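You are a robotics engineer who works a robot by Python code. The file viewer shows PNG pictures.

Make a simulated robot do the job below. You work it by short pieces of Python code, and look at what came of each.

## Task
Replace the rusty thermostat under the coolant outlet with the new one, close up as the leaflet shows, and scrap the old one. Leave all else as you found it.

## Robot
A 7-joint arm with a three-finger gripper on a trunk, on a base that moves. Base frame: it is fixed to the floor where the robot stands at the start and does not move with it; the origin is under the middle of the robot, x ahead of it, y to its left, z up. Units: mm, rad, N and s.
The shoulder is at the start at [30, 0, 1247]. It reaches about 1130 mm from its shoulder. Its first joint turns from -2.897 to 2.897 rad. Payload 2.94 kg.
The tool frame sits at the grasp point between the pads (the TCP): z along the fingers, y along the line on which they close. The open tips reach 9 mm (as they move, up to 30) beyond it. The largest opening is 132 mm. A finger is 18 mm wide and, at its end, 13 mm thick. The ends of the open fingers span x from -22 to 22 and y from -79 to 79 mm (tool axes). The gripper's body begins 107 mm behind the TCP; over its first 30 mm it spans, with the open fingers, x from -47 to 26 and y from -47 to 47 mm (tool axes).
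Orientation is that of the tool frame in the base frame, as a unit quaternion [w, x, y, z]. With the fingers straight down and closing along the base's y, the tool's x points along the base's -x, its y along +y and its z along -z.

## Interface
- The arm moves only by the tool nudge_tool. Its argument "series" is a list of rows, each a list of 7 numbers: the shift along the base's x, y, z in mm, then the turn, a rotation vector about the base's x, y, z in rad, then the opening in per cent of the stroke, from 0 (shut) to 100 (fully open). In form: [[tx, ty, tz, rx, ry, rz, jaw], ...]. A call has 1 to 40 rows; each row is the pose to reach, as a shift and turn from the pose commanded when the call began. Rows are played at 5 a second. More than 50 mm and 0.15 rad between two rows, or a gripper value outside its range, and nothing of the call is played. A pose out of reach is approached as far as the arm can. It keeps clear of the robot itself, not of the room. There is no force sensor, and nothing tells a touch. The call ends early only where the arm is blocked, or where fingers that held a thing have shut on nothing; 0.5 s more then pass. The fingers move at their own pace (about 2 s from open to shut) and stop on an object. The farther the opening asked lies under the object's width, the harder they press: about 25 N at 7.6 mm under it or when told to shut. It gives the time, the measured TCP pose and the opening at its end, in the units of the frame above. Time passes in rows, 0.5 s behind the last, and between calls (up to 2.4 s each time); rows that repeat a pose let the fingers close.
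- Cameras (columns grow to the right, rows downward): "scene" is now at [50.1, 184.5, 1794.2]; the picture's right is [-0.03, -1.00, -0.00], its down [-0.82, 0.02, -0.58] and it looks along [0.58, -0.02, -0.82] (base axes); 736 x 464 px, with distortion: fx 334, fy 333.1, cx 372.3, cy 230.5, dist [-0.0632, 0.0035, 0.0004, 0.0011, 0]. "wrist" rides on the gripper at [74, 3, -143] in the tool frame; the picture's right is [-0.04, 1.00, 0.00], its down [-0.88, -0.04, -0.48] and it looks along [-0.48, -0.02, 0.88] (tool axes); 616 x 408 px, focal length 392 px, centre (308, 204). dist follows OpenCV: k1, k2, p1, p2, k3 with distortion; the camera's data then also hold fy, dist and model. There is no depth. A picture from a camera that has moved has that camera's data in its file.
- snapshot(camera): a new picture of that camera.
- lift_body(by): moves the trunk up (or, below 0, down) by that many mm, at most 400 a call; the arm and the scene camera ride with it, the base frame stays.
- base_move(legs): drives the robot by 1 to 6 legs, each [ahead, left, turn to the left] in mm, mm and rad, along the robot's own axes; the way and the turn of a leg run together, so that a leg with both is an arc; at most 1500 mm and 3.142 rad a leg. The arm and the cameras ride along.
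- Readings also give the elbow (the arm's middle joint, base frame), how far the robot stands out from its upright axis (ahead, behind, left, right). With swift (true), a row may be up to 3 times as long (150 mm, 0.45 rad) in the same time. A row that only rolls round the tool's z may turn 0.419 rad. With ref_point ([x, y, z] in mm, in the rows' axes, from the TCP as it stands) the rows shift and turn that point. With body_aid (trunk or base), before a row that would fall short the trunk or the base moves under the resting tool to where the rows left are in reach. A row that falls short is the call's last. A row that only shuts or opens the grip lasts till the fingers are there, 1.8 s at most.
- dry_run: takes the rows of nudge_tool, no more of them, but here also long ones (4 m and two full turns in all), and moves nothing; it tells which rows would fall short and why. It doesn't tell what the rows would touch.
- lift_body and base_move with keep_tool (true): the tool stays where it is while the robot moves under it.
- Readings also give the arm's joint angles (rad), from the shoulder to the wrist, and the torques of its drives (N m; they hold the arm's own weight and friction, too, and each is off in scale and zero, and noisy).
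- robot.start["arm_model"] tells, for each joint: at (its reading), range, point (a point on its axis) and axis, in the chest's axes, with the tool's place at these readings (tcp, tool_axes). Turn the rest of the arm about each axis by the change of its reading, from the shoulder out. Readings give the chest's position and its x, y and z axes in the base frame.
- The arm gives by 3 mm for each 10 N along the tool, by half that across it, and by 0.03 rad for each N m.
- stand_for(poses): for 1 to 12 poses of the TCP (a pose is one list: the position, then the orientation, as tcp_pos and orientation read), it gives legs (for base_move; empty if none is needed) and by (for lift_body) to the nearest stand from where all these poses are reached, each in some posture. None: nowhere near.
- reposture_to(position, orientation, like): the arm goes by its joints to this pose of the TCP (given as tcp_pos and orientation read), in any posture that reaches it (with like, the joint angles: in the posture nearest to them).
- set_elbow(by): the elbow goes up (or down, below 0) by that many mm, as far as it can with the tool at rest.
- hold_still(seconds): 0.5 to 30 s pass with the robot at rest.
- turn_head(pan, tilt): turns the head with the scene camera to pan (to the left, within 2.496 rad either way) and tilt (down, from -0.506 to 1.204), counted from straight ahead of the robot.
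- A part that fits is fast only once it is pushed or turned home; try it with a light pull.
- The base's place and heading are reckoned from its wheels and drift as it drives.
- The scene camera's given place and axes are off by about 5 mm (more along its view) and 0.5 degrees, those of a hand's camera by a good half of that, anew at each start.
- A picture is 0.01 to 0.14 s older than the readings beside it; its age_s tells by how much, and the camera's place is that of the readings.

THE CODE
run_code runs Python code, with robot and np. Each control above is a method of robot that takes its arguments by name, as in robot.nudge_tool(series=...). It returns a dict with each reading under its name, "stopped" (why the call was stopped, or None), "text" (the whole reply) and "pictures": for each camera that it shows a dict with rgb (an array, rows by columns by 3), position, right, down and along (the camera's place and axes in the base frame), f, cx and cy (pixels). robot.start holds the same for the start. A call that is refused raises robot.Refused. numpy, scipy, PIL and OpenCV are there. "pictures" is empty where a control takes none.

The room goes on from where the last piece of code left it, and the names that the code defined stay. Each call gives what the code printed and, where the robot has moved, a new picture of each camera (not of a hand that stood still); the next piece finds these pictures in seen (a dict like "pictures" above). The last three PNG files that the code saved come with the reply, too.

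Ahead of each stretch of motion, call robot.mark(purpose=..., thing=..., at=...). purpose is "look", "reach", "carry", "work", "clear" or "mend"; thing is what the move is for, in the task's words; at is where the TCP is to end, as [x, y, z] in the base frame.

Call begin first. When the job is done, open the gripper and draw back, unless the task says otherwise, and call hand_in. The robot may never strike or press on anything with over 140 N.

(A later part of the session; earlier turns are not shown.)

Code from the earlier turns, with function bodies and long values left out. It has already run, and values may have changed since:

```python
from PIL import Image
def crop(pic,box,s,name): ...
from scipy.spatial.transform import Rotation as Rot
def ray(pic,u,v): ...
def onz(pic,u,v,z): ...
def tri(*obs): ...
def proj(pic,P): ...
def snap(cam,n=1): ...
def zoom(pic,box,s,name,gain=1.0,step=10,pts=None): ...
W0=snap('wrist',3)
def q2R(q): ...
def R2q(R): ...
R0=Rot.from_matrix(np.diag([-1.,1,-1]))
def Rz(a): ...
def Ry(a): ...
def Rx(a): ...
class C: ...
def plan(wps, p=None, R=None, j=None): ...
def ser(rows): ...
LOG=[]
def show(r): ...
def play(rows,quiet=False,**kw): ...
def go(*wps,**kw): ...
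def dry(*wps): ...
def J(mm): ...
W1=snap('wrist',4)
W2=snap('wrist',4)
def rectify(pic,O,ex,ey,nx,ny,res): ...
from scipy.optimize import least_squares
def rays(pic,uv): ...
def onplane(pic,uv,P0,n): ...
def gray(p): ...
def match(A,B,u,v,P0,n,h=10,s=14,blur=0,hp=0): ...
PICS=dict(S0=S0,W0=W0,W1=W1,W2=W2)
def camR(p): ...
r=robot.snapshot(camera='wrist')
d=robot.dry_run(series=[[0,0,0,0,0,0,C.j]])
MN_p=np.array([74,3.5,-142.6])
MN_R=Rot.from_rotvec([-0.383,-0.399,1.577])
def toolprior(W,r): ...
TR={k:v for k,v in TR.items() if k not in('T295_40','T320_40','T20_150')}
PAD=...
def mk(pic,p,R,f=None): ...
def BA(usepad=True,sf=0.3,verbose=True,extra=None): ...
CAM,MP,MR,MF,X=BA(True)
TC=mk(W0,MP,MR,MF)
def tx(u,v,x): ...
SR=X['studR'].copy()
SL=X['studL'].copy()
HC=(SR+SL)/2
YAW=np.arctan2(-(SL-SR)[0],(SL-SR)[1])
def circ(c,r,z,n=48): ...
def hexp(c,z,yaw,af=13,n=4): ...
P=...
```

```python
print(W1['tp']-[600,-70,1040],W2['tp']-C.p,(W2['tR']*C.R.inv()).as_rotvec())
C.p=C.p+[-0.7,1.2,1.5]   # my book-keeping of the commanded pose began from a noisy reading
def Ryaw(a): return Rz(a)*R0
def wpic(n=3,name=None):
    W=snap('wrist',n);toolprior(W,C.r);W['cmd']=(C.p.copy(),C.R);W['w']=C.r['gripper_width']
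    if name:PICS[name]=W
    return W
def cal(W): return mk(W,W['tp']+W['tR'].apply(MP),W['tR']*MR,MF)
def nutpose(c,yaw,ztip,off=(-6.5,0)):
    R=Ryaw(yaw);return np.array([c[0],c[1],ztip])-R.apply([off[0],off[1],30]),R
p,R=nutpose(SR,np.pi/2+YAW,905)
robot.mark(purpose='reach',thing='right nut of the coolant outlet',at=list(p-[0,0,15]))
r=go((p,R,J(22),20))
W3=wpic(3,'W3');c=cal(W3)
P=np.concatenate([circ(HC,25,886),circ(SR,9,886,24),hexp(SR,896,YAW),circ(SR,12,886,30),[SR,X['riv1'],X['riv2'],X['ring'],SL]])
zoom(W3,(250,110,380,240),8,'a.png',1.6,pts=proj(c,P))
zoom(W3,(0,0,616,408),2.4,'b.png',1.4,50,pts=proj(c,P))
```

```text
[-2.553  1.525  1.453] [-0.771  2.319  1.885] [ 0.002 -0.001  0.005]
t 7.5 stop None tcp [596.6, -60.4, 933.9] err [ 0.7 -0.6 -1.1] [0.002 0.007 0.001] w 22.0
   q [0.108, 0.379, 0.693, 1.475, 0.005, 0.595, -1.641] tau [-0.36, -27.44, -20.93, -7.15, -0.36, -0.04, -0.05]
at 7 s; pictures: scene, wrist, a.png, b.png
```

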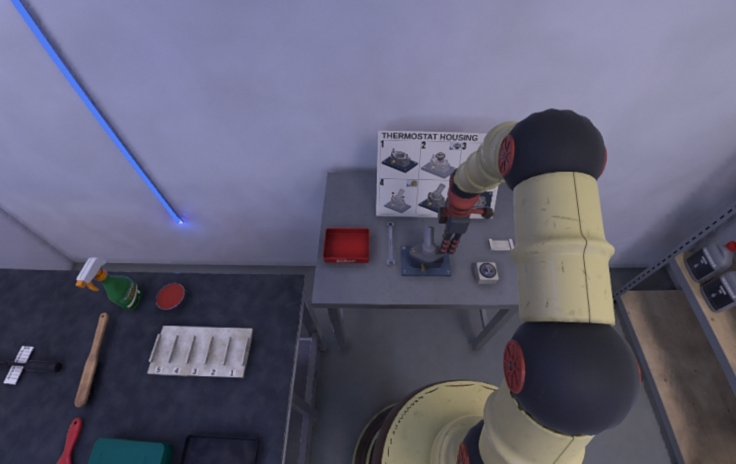

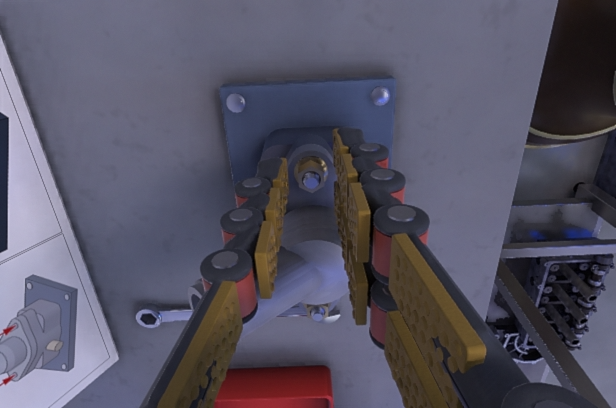

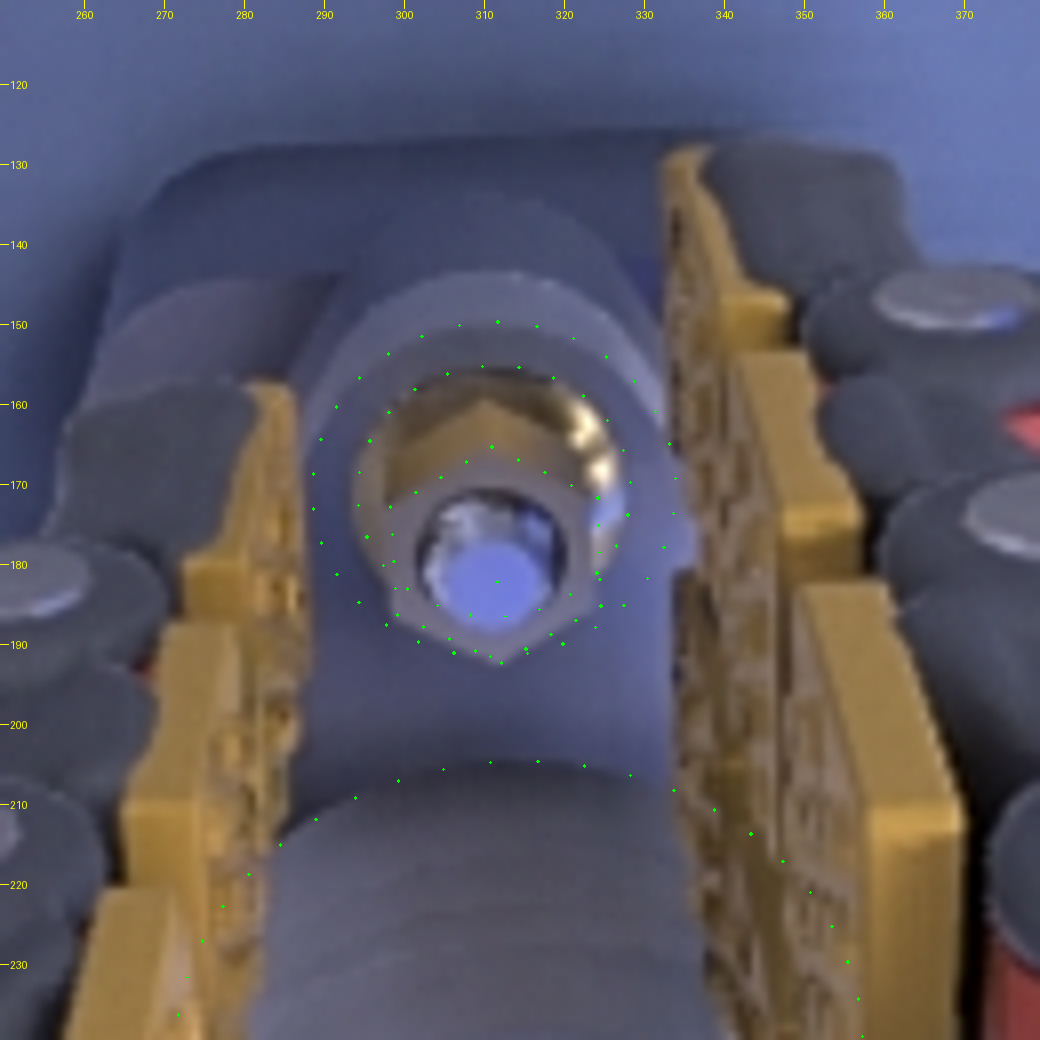

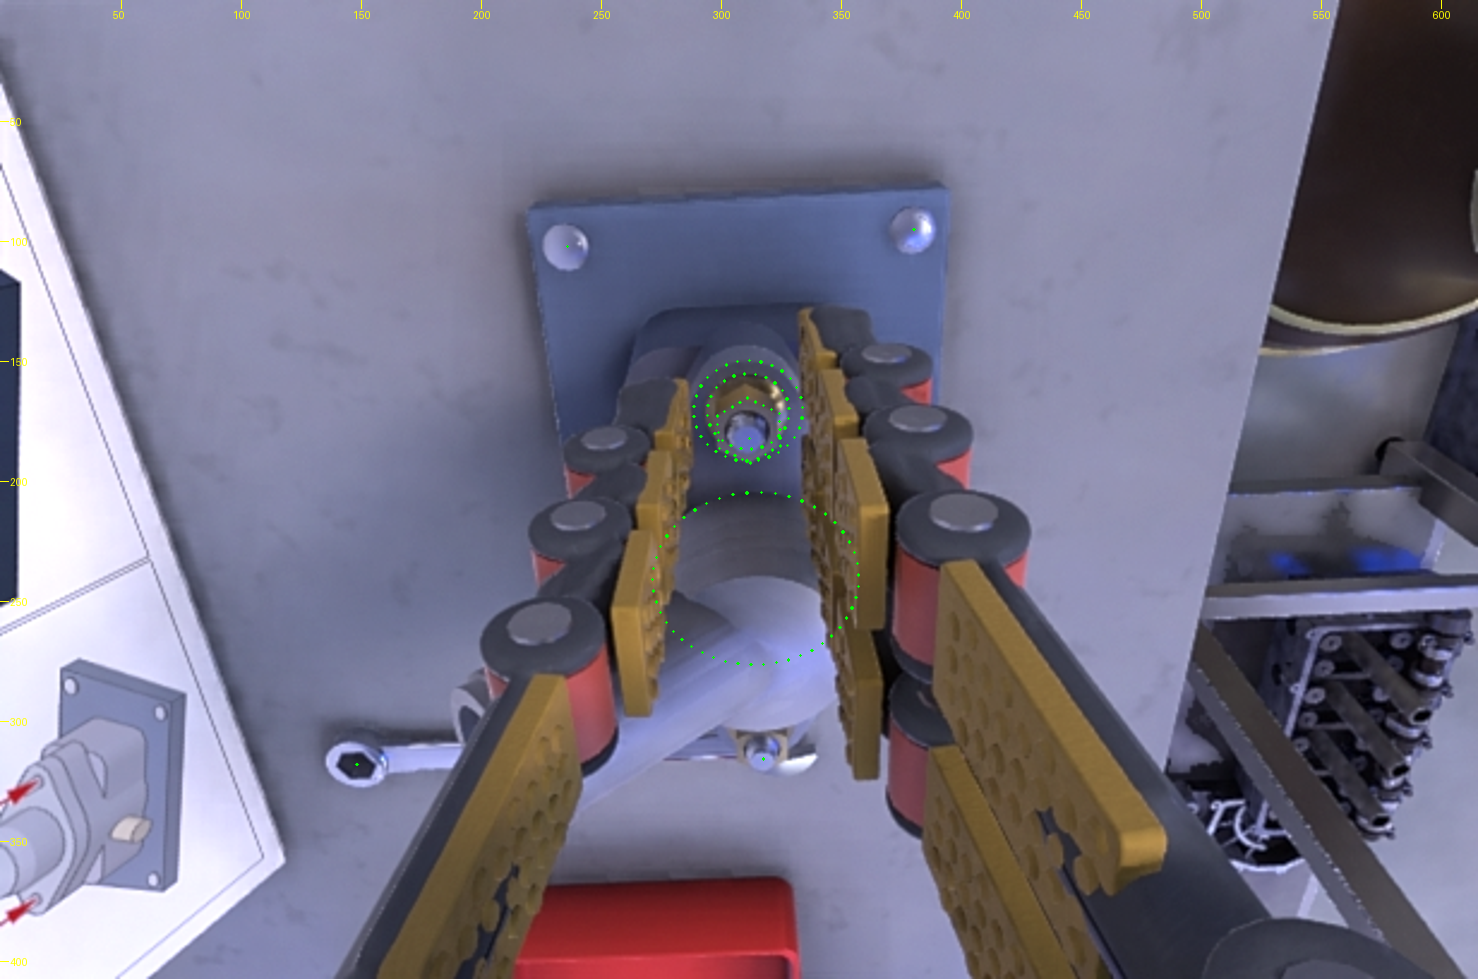

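```python
TR['studR']['W3']=(311,182.7);TR['studL']['W3']=(316.8,315.5);TR['riv1']['W3']=(234.7,102);TR['riv2']['W3']=(379.3,95.5);TR['ring']['W3']=(147.3,318.3)
print(W3['tR'].inv().apply(onz(cal(W3),311,182.7,899.5)-W3['tp']),W3['tp']-C.p)
p,R=nutpose(SR,np.pi/2+YAW,890.3)
r=go((p,R,None,10),(None,None,0))
W4=wpic(3)
zoom(W4,(250,120,380,250),8,'a.png',1.6,pts=proj(cal(W4),P))
```

```text
[-6.589  0.104 34.491] [ 0.675  0.181 -1.017]
t 9.1 stop None tcp [596.3, -59.9, 920.2] err [ 0.4 -0.1 -0.1] [ 0.001 -0.004  0.004] w 14.9
   q [0.108, 0.394, 0.705, 1.471, 0.005, 0.56, -1.641] tau [-0.18, -26.69, -19.71, -5.38, -0.16, 0.65, -0.08]
at 9 s; pictures: scene, wrist, a.png
```

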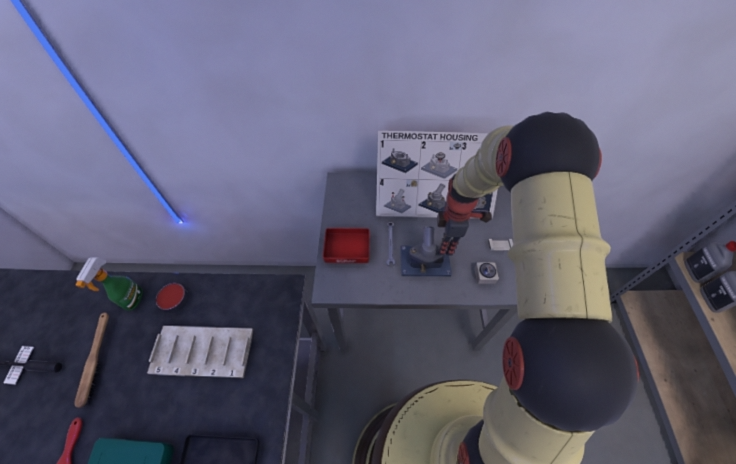

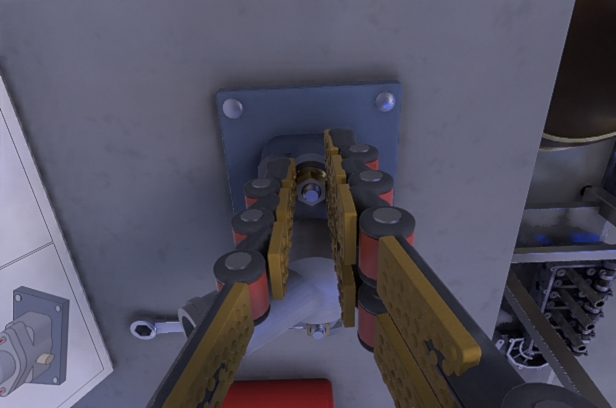

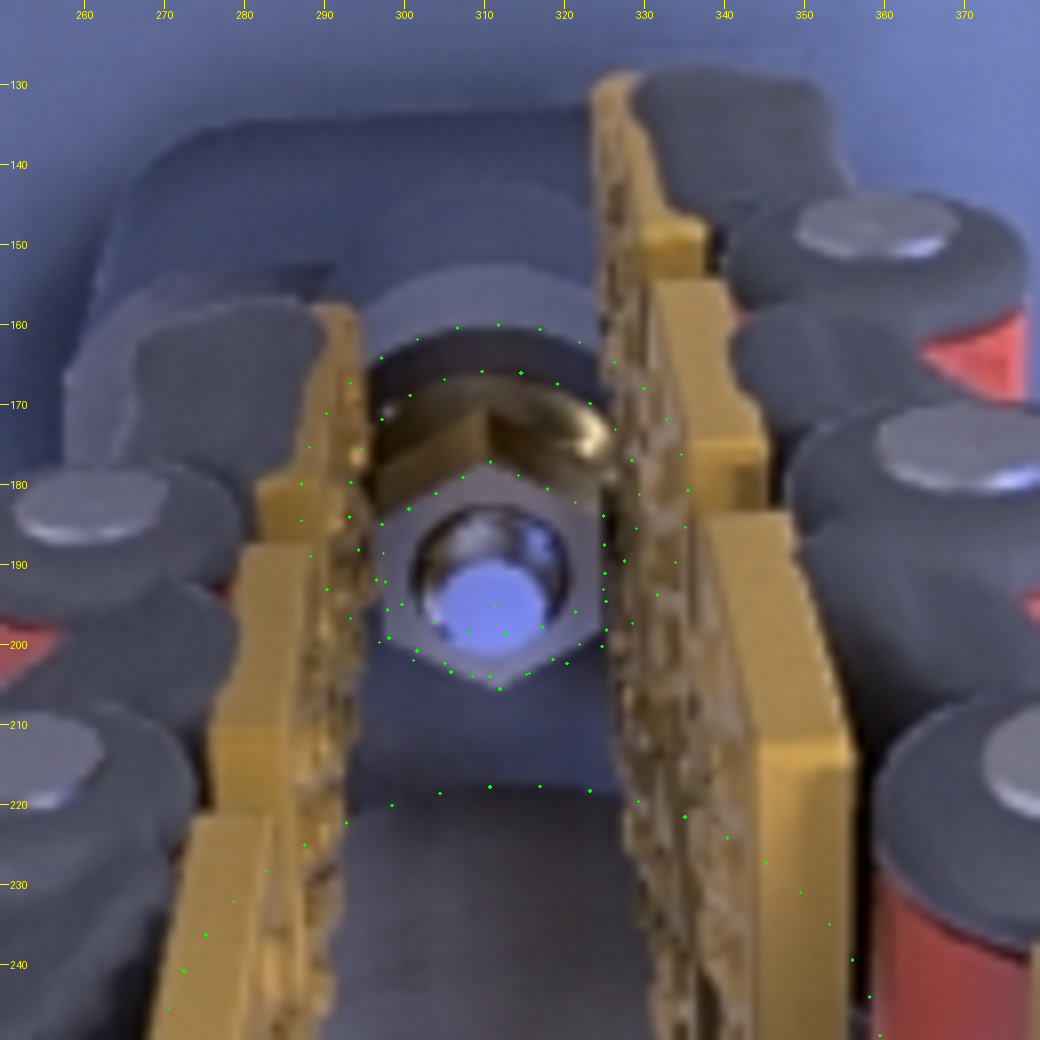

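```python
def arc(c,y0,y1,z0,z1,step=0.13,off=(-6.5,0),jaw=None):
    n=int(np.ceil(abs(y1-y0)/step));o=[]
    for i in range(1,n+1):
        p,R=nutpose(c,y0+(y1-y0)*i/n,z0+(z1-z0)*i/n,off);o.append((p,R,jaw,50,0.42))
    return o
Y0=np.pi/2+YAW
w=arc(SR,Y0,Y0+np.radians(40),890.3,893)
robot.mark(purpose='work',thing='right nut of the coolant outlet',at=list(w[-1][0]))
r=go(*w)
W5=wpic(3)
zoom(W5,(250,120,380,250),8,'a.png',1.6,pts=proj(cal(W5),P))
```

```text
t 10.7 stop None tcp [599.6, -56.9, 921.0] err [-0.5  1.6 -2. ] [-0.004 -0.003 -0.002] w 13.1
   q [0.101, 0.4, 0.7, 1.466, -0.005, 0.567, -2.321] tau [-0.76, -28.95, -21.65, -6.72, -0.33, 1.04, -0.07]
at 11 s; pictures: scene, wrist, a.png
```

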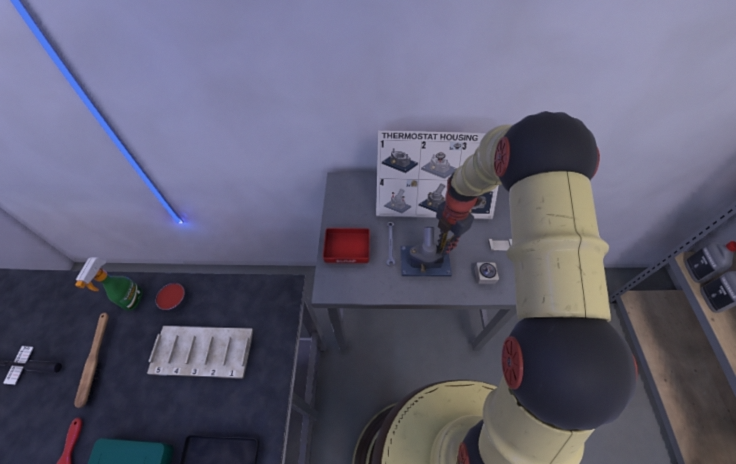

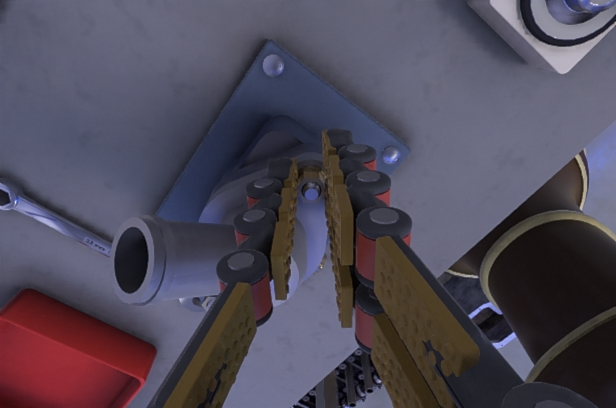

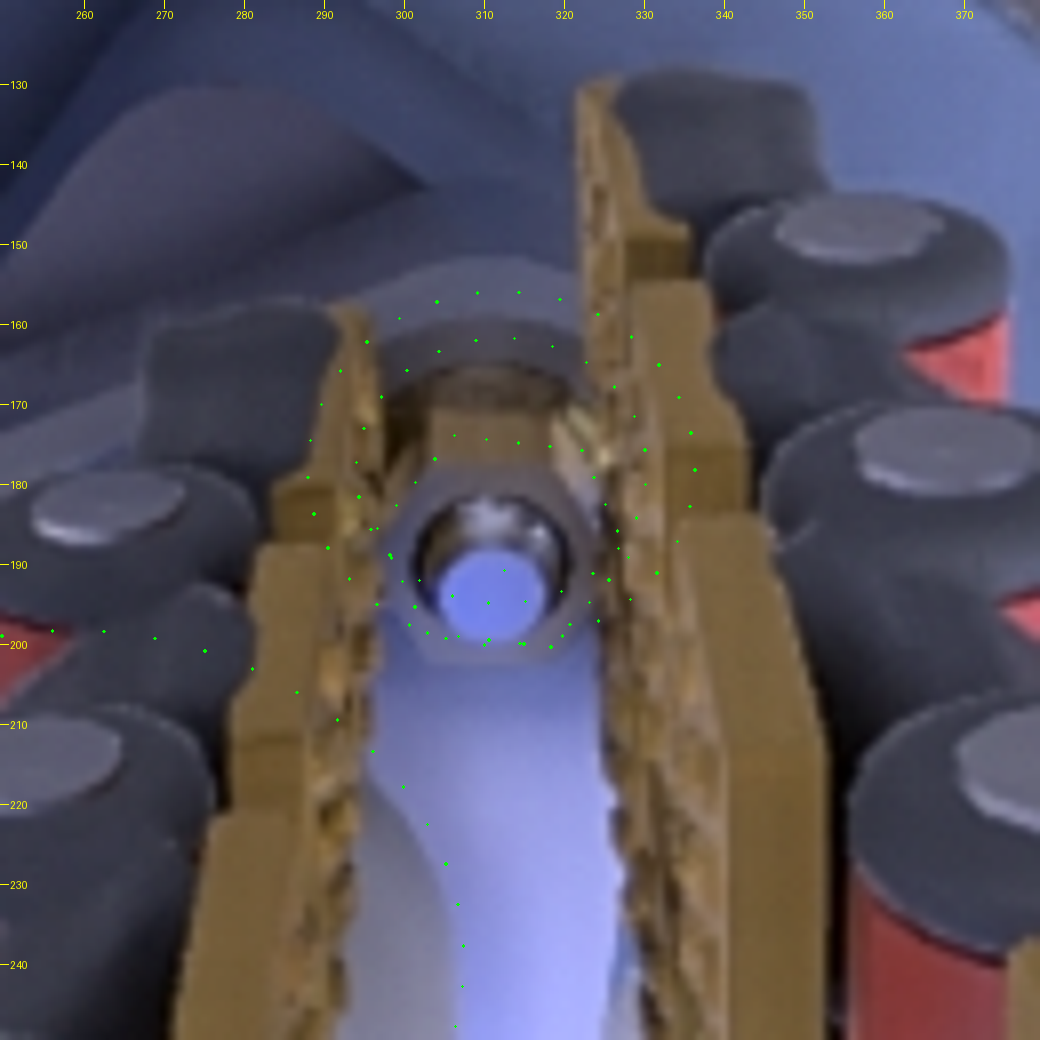

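```python
c=cal(W5)
print(proj(c,np.array([X['riv1'],X['riv2'],X['pc1'],X['pc2'],X['ring']])))
zoom(W5,(220,30,430,230),6,'a.png',1.7,pts=proj(c,np.array([X['riv1'],X['riv2'],X['pc1'],X['pc2'],X['ring']])))
zoom(snap('wrist',8),(285,155,340,210),20,'b.png',2.0)
print(W5['tp']-C.p,(W5['tR']*C.R.inv()).as_rotvec(), W5['position']-W5['tR'].apply(MN_p)-C.p)
AM=robot.start['arm_model']
def fk(r):
    q=np.array(r['joint angles'])-AM['at'];pts=np.array(AM['point'],float);ax=np.array(AM['axis'],float);t=np.array(AM['tcp'],float);T=np.array(AM['tool_axes'],float)
    for i in range(7):
        R=Rot.from_rotvec(ax[i]/np.linalg.norm(ax[i])*q[i]);o=pts[i].copy()
        if i<6: pts[i+1:]=R.apply(pts[i+1:]-o)+o;ax[i+1:]=R.apply(ax[i+1:])
        t=R.apply(t-o)+o;T=R.apply(T)
    A=np.array(r['chest axes']);o=np.array(r['chest position'])
    return pts@A+o,ax@A,t@A+o,T@A
def force(r,r0,tip=30):
    pts,ax,t,T=fk(r);t=t+T[2]*tip
    Jv=np.cross(ax,t-pts)/1000
    d=np.array(r['joint torques'])-r0['joint torques']
    w=1/np.array([.5,.7,.5,.4,.15,.15,.1])
    return -np.linalg.lstsq(Jv*w[:,None],d*w,rcond=None)[0]
for r_ in LOG[2:]: print(fk(r_)[2],r_['tcp_pos'],force(r_,LOG[2]),r_['chest position'],r_['robot x, y, heading'])
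```

```text
[[274.261  61.682]
 [391.312 152.59 ]
 [272.774  37.51 ]
 [411.308 147.872]
 [ -1.527 190.964]]
[-0.687  2.185 -2.36 ] [-0.004 -0.002 -0.002] [-0.825  2.766 -2.719]
[593.76  -59.424 937.8  ] [596.6, -60.4, 933.9] [-0. -0. -0.] [6.9, -0.9, 1246.1] [-0.7, 0.4, 0.003]
[594.147 -57.173 925.427] [596.3, -59.9, 920.2] [ 2.396 -0.682 -0.021] [6.7, 1.5, 1247.1] [-0.7, 0.4, 0.003]
[597.572 -56.469 924.836] [599.6, -56.9, 921.0] [ 3.386 -0.823 -5.52 ] [8.3, -0.1, 1246.7] [-0.7, 0.4, 0.003]
at 11 s; pictures: a.png, b.png
```

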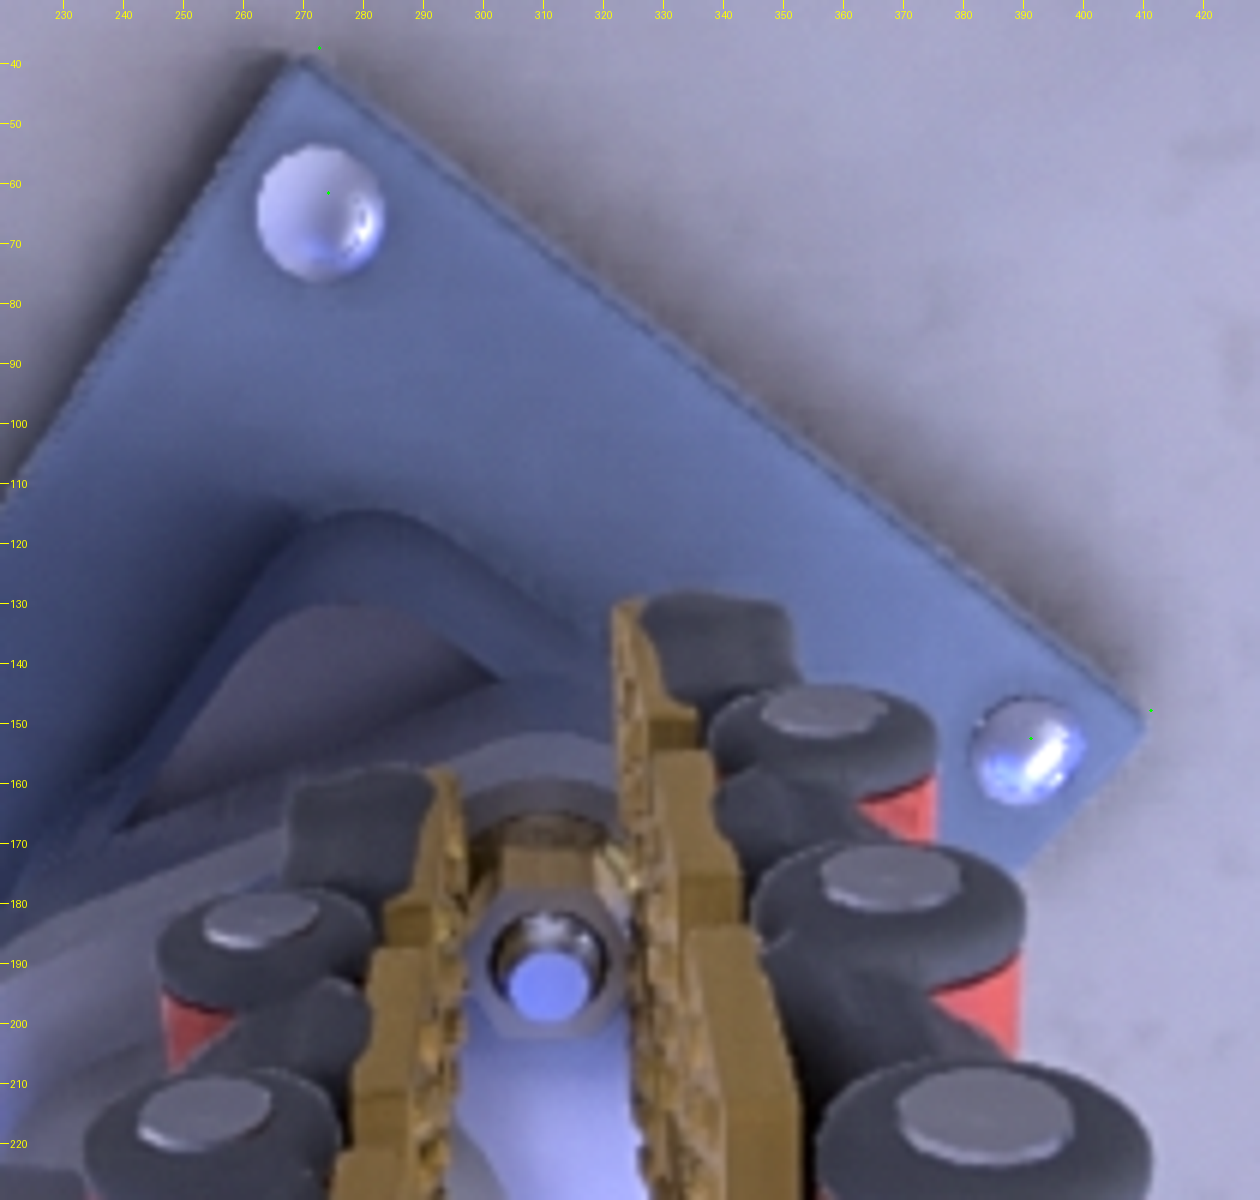

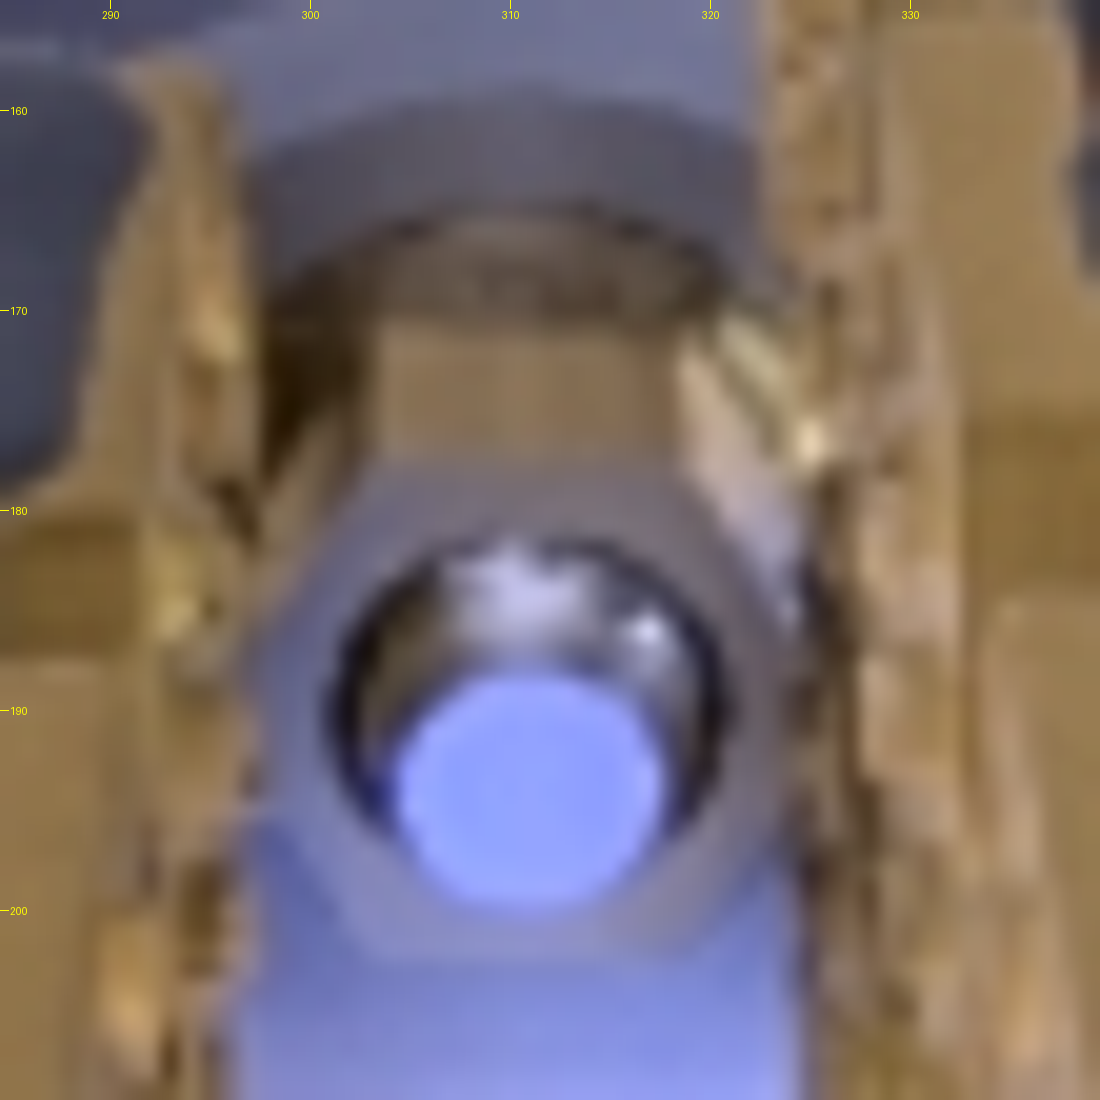

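```python
w=arc(SR,Y0+np.radians(40),Y0+np.radians(52),893,896,step=0.05)
r=go(*w)
W6=wpic(6);print(force(r,LOG[2]))
zoom(W6,(270,140,355,225),12,'a.png',2.0,pts=proj(cal(W6),P))
```

```text
t 12.2 stop None tcp [599.9, -55.9, 924.4] err [-1.2  1.7 -1.6] [-0.003 -0.001  0.002] w 13.1
   q [0.101, 0.396, 0.698, 1.468, -0.002, 0.569, -2.539] tau [1.61, -31.52, -23.19, -7.17, -0.59, 1.62, -0.15]
[  5.593   1.921 -11.206]
at 12 s; pictures: scene, wrist, a.png
```

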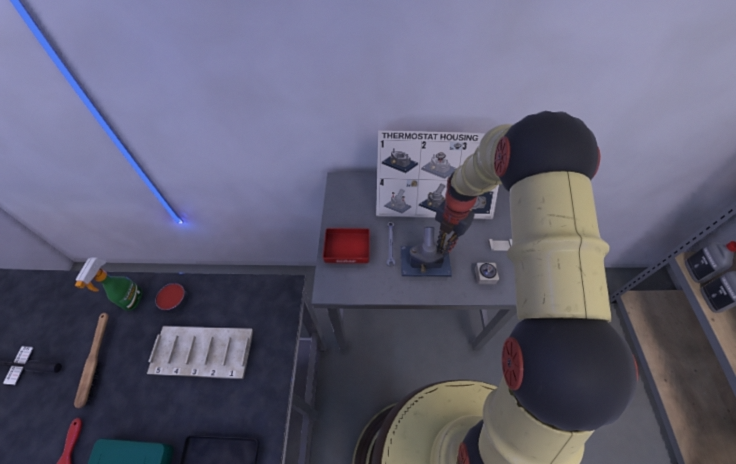

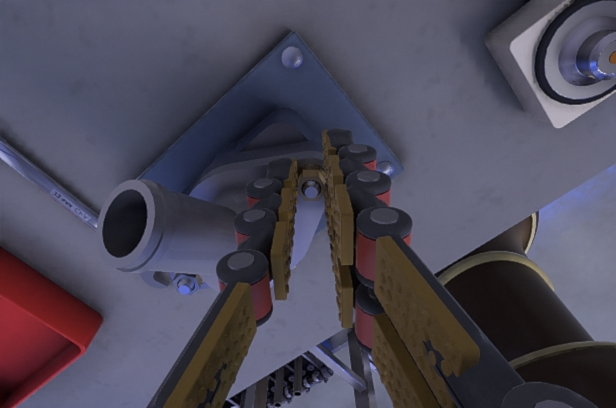

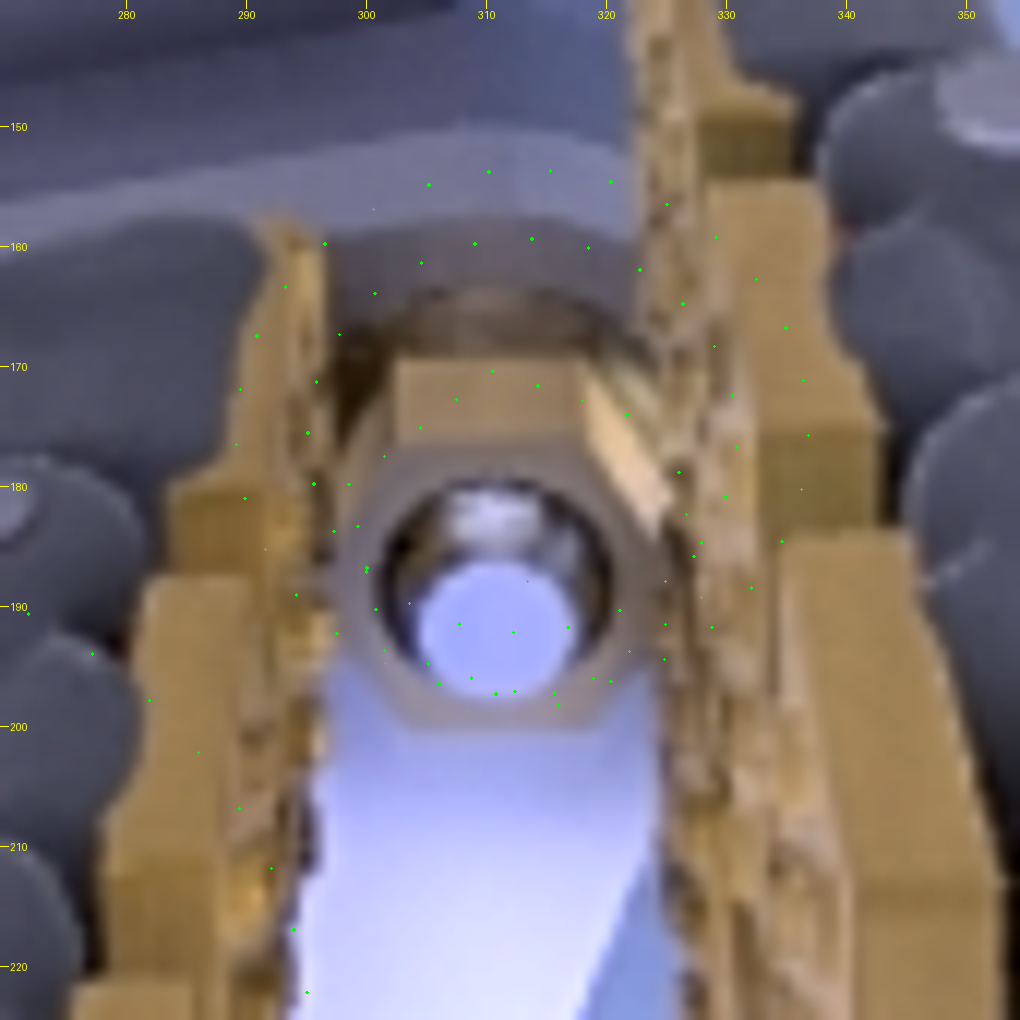

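```python
D=np.radians
def cycle(c,ya,yb,z0,z1,zprev=None,opening=20):
    # from gripping at yb: open, swing back to ya, close, turn to yb
    zprev=z1 if zprev is None else zprev
    return [(None,None,J(opening))]+arc(c,yb,ya,zprev,z0,0.1497)+[(None,None,0)]+arc(c,ya,yb,z0,z1,0.1497)
SRc=SR+[0.6,0.2,0]
w=cycle(SRc,Y0+D(-8),Y0+D(52),891,892,894)
r=go(*w);print(force(r,LOG[2]))
ims=[wpic(3)]
for i in range(2):
    r=go(*cycle(SRc,Y0+D(-8),Y0+D(52),891,892.5));print(force(r,LOG[2]));ims.append(wpic(3))
def strip(ims,box=(280,145,342,215),s=7,name='a.png',gain=2.0,cols=3):
    o=[np.array(Image.fromarray(np.clip(W['rgb']*gain,0,255).astype(np.uint8)).crop(box).resize(((box[2]-box[0])*s,(box[3]-box[1])*s),Image.BICUBIC)) for W in ims]
    while len(o)%cols and len(o)>cols:o.append(o[0]*0)
    Image.fromarray(np.vstack([np.hstack(o[i:i+cols]) for i in range(0,len(o),cols)])).save(name)
strip(ims)
```

```text
t 17.2 stop None tcp [601.6, -56.6, 921.1] err [-0.1  0.8 -0.9] [-0.    -0.     0.006] w 13.1
   q [0.101, 0.407, 0.695, 1.459, 0.0, 0.574, -2.541] tau [-0.35, -30.41, -23.31, -8.84, -0.13, -0.66, -0.09]
[-1.901 -0.481 -3.075]
t 22.2 stop None tcp [601.8, -56.8, 921.1] err [ 0.1  0.6 -1.4] [-0.001 -0.004  0.004] w 13.1
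   q [0.101, 0.408, 0.691, 1.464, -0.002, 0.571, -2.536] tau [-1.19, -29.49, -23.34, -8.54, -0.09, 0.06, -0.1]
[-0.009 -1.582 -4.797]
t 27.4 stop None tcp [601.9, -56.8, 920.8] err [ 0.2  0.6 -1.7] [-0.003  0.003  0.008] w 13.1
   q [0.101, 0.414, 0.686, 1.461, 0.002, 0.578, -2.545] tau [1.09, -31.1, -24.34, -9.97, -0.43, -0.9, -0.04]
[-2.653  1.808 -4.175]
at 27 s; pictures: scene, wrist, a.png
```

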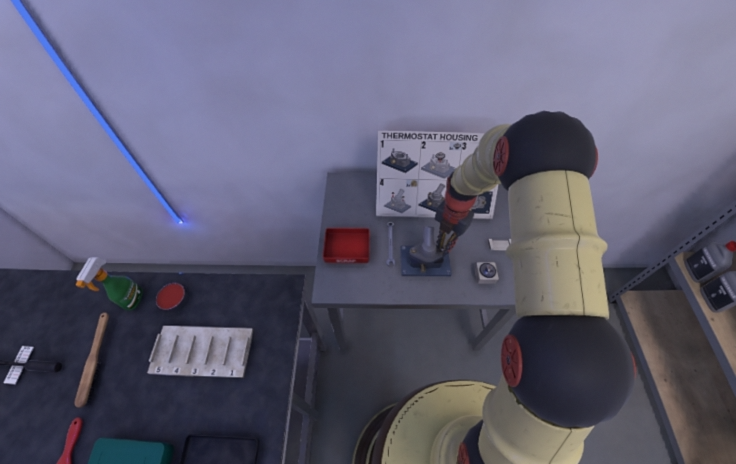

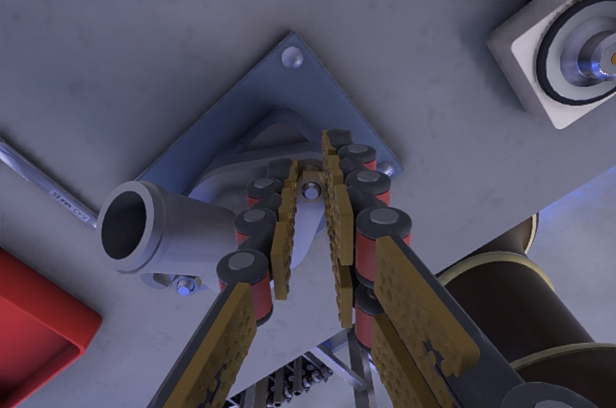

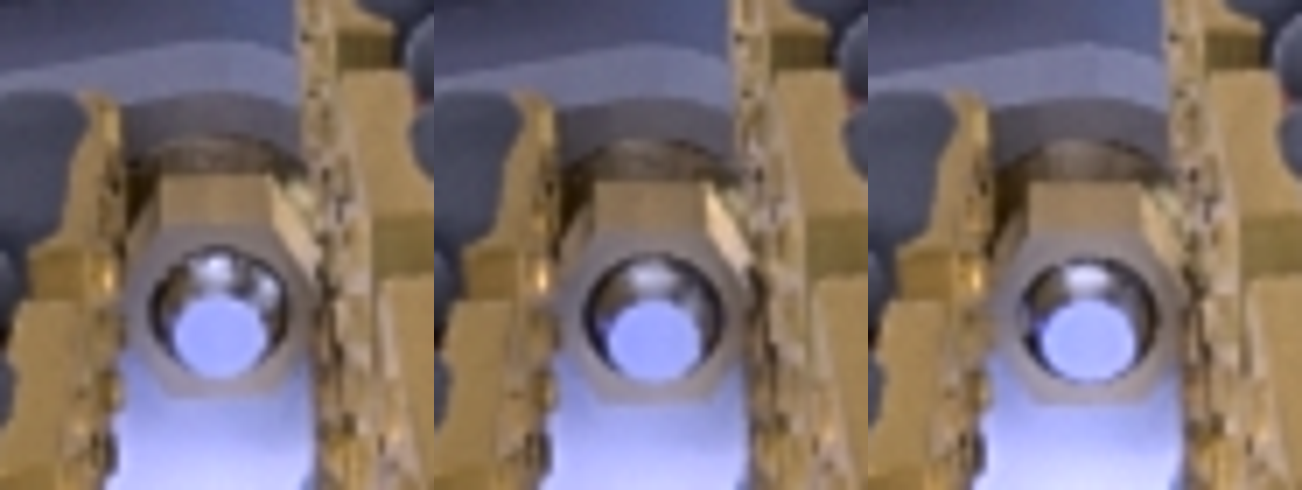

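```python
def edges(W,u0=307,u1=314):
    a=W['rgb'].astype(float)[:,u0:u1+1].mean(1)
    from scipy.ndimage import gaussian_filter1d as gf
    from scipy.interpolate import CubicSpline
    v=np.arange(145,215,0.05)
    def g(sig): return CubicSpline(np.arange(len(sig)),gf(sig,0.8))(v,1)
    gb=g(a[:,2]);gc=g(a[:,2]-a[:,0])
    def pk(gr,lo,hi): 
        m=(v>lo)&(v<hi);return v[m][gr[m].argmax()]
    fl=pk(-gb,155.5,162.5)
    return fl,pk(gc,fl+16,fl+23.5)-fl,pk(gb,fl+26,fl+31)-fl
for W in [W5,W6]+ims: print(np.round(edges(W),2))
NS=3
def unscrew(c,y0,n,z):
    global NS
    for i in range(n):
        r=go(*cycle(c,y0+D(-8),y0+D(52),z+0.21*NS,z+0.21*NS+1.8),quiet=True);NS+=1
        W=wpic(3);ims.append(W);e=edges(W);F=force(r,LOG[2])
        print(NS,r['time'],r['gripper_width'],F,np.round(e,2),np.round(np.array(r['tcp_pos'])-C.p,1))
        if r['stopped'] or abs(r['gripper_width']-13.1)>0.7 or e[1]-edges(ims[-2])[1]>0.7: break
unscrew(SRc-[0.2,0,0],Y0,4,890.5)
strip(ims[-6:])
```

```text
[159.25  18.2   29.45]
[157.55  22.5   29.25]
[157.65  18.8   29.6 ]
[158.5  18.9  29.5]
[158.5   19.    29.55]
4 32.6 13.1 [-2.195  1.437 -4.749] [157.5  19.   29.3] [ 0.1  0.8 -1.6]
5 38.1 13.1 [-2.376 -0.516 -3.506] [157.75  19.75  29.8 ] [ 0.2  0.8 -2.1]
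at 38 s; pictures: scene, wrist, a.png
```

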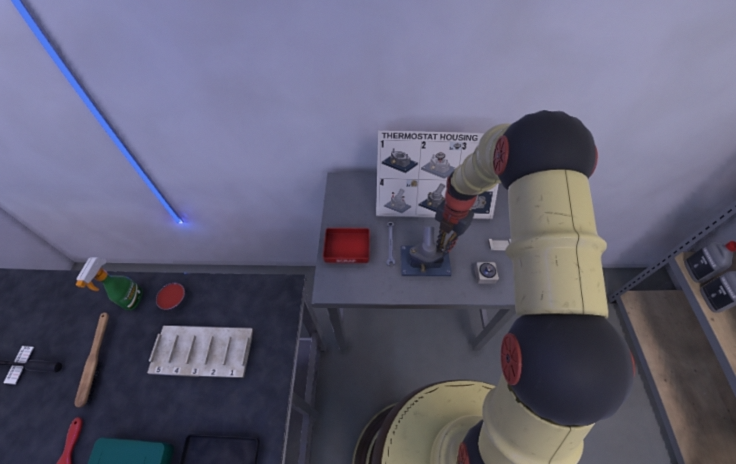

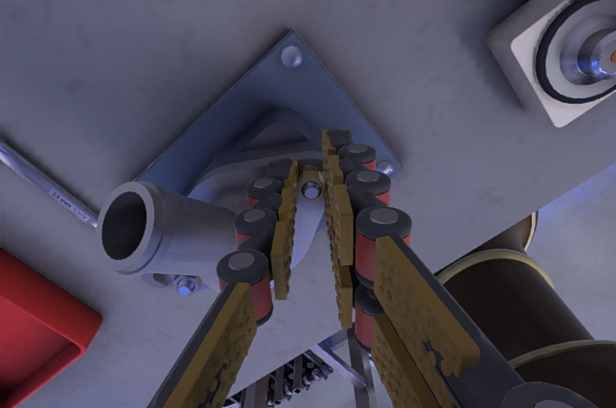

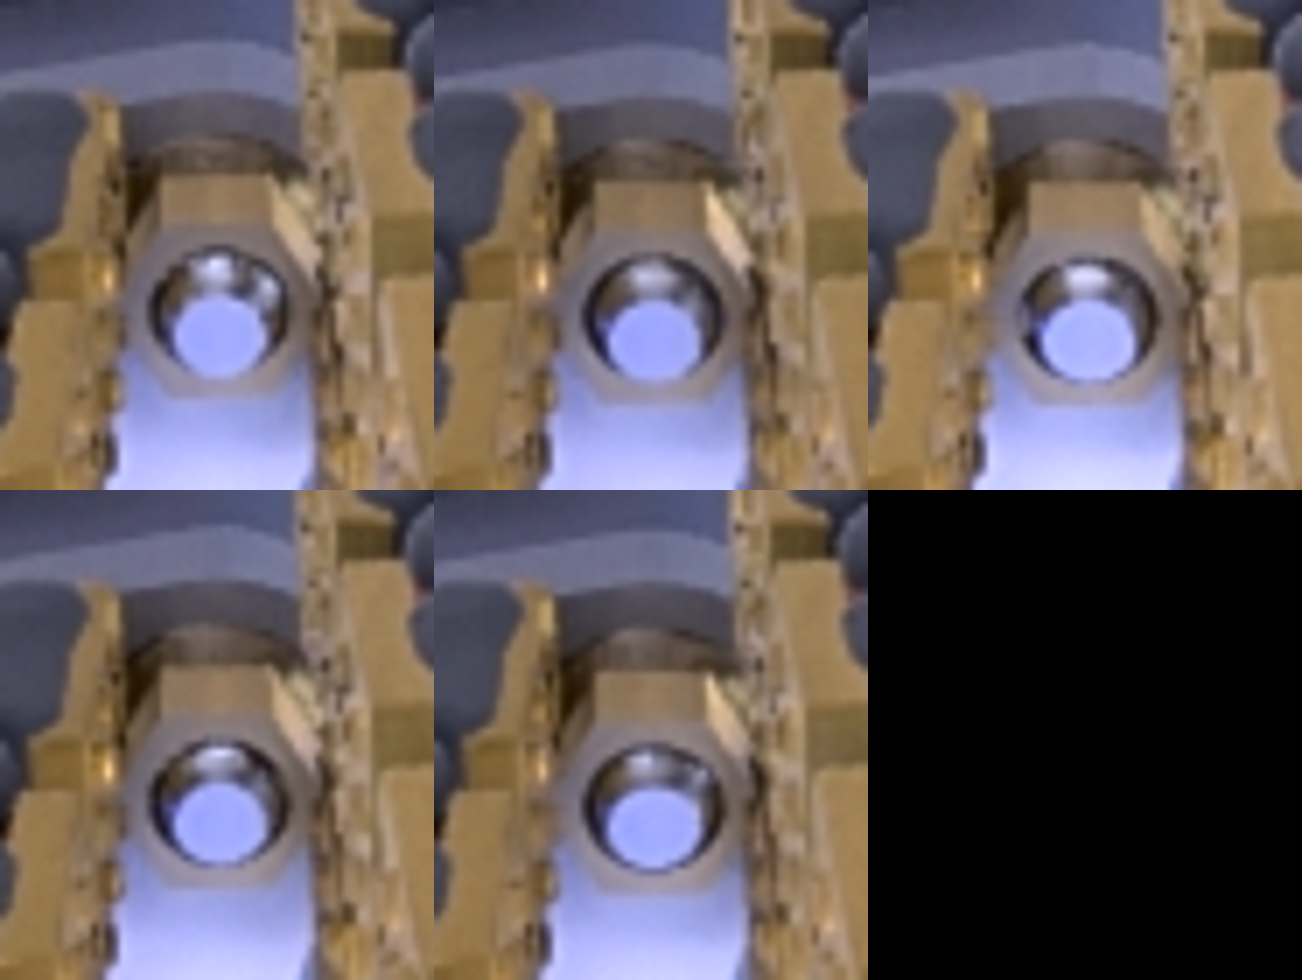

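```python
def unscrew(c,y0,n,z,base):
    global NS
    for i in range(n):
        r=go(*cycle(c,y0+D(-8),y0+D(52),z+0.21*NS,z+0.21*NS+2.0),quiet=True);NS+=1
        W=wpic(3);ims.append(W);e=edges(W);F=force(r,base)
        print(NS,r['time'],r['gripper_width'],F,np.round(e,2),np.round(np.array(r['tcp_pos'])-C.p,1))
        if r['stopped'] or abs(r['gripper_width']-13.1)>0.7 or e[1]-edges(ims[-2])[1]>1.0 or F[2]>-2: break
unscrew(SRc-[0.35,0,0],Y0,5,890.5,LOG[2])
strip(ims[-6:])
```

```text
6 42.9 13.1 [ 1.764 -2.935 -6.765] [160.55  19.65  29.7 ] [ 0.3 -0.8 -1.9]
7 47.9 13.1 [ 1.059 -0.524 -5.264] [158.5   19.7   29.15] [-0.2  0.4 -1.1]
8 52.9 13.1 [-1.88  -0.48  -4.681] [157.6   19.85  29.1 ] [ 0.6  0.5 -1.1]
9 57.9 13.1 [-0.954 -0.318 -7.344] [157.8   20.15  29.5 ] [ 0.   0.2 -1.5]
10 62.9 13.1 [ 1.694 -0.429 -6.848] [158.6   20.45  29.35] [ 0.3 -0.2 -1.4]
at 63 s; pictures: scene, wrist, a.png
```

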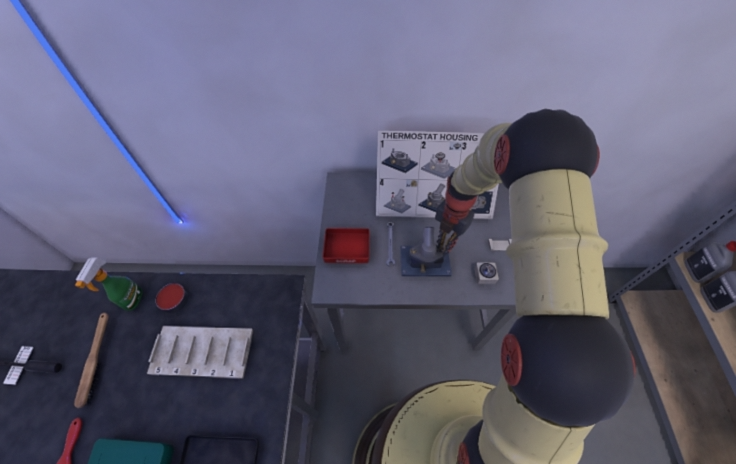

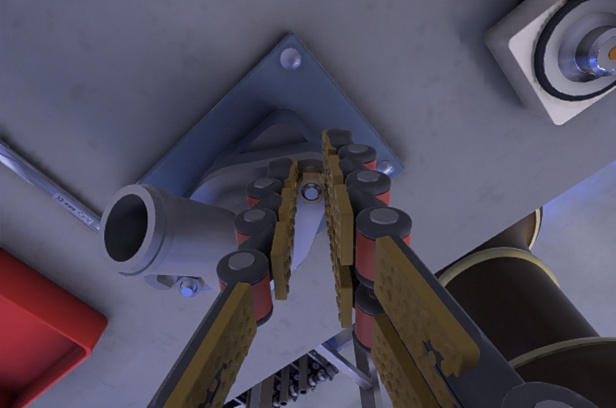

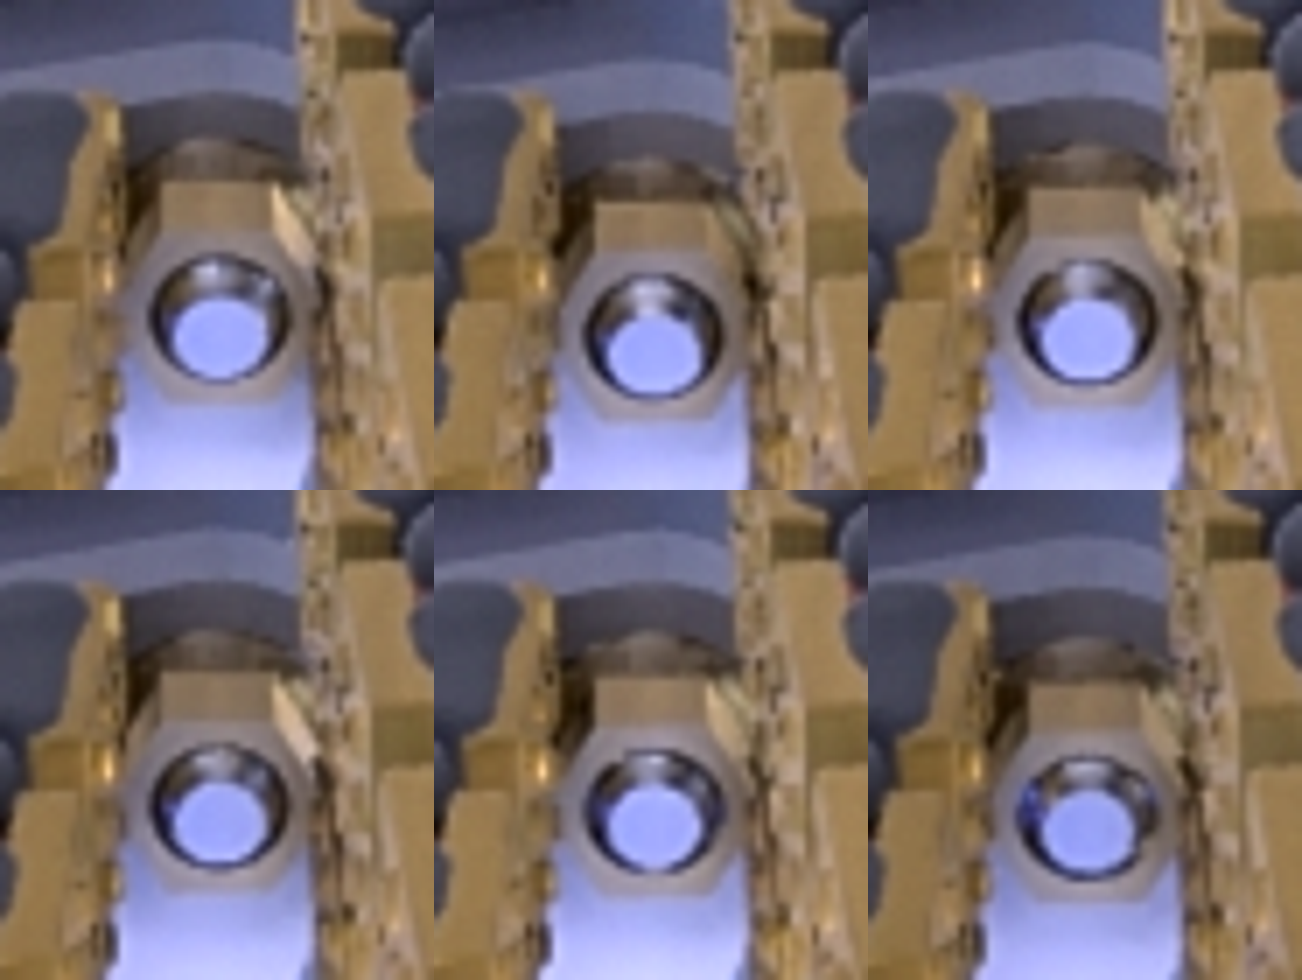

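```python
unscrew(SRc-[0.3,0,0],Y0,6,890.6,LOG[2])
strip(ims[-6:])
```

```text
11 68.0 13.1 [-1.41   1.828 -4.375] [157.65  20.25  29.1 ] [ 0.1 -0.2 -1.2]
12 73.2 13.1 [ 0.064 -1.638 -7.253] [158.55  20.5   29.  ] [ 0.5 -0.5 -1.5]
13 78.2 13.1 [ 0.403 -1.093 -5.08 ] [157.35  20.35  28.65] [-0.  -0.1 -1.1]
14 83.2 13.1 [-0.114 -1.222 -7.458] [157.5   20.7   28.55] [-0. -0. -2.]
15 88.3 13.1 [ 0.725 -0.391 -5.3  ] [158.    20.85  28.5 ] [ 0.9  0.1 -1.3]
16 93.5 13.1 [-0.047 -1.564 -5.356] [157.35  20.7   28.4 ] [ 0.6  0.4 -1.5]
at 94 s; pictures: scene, wrist, a.png
```

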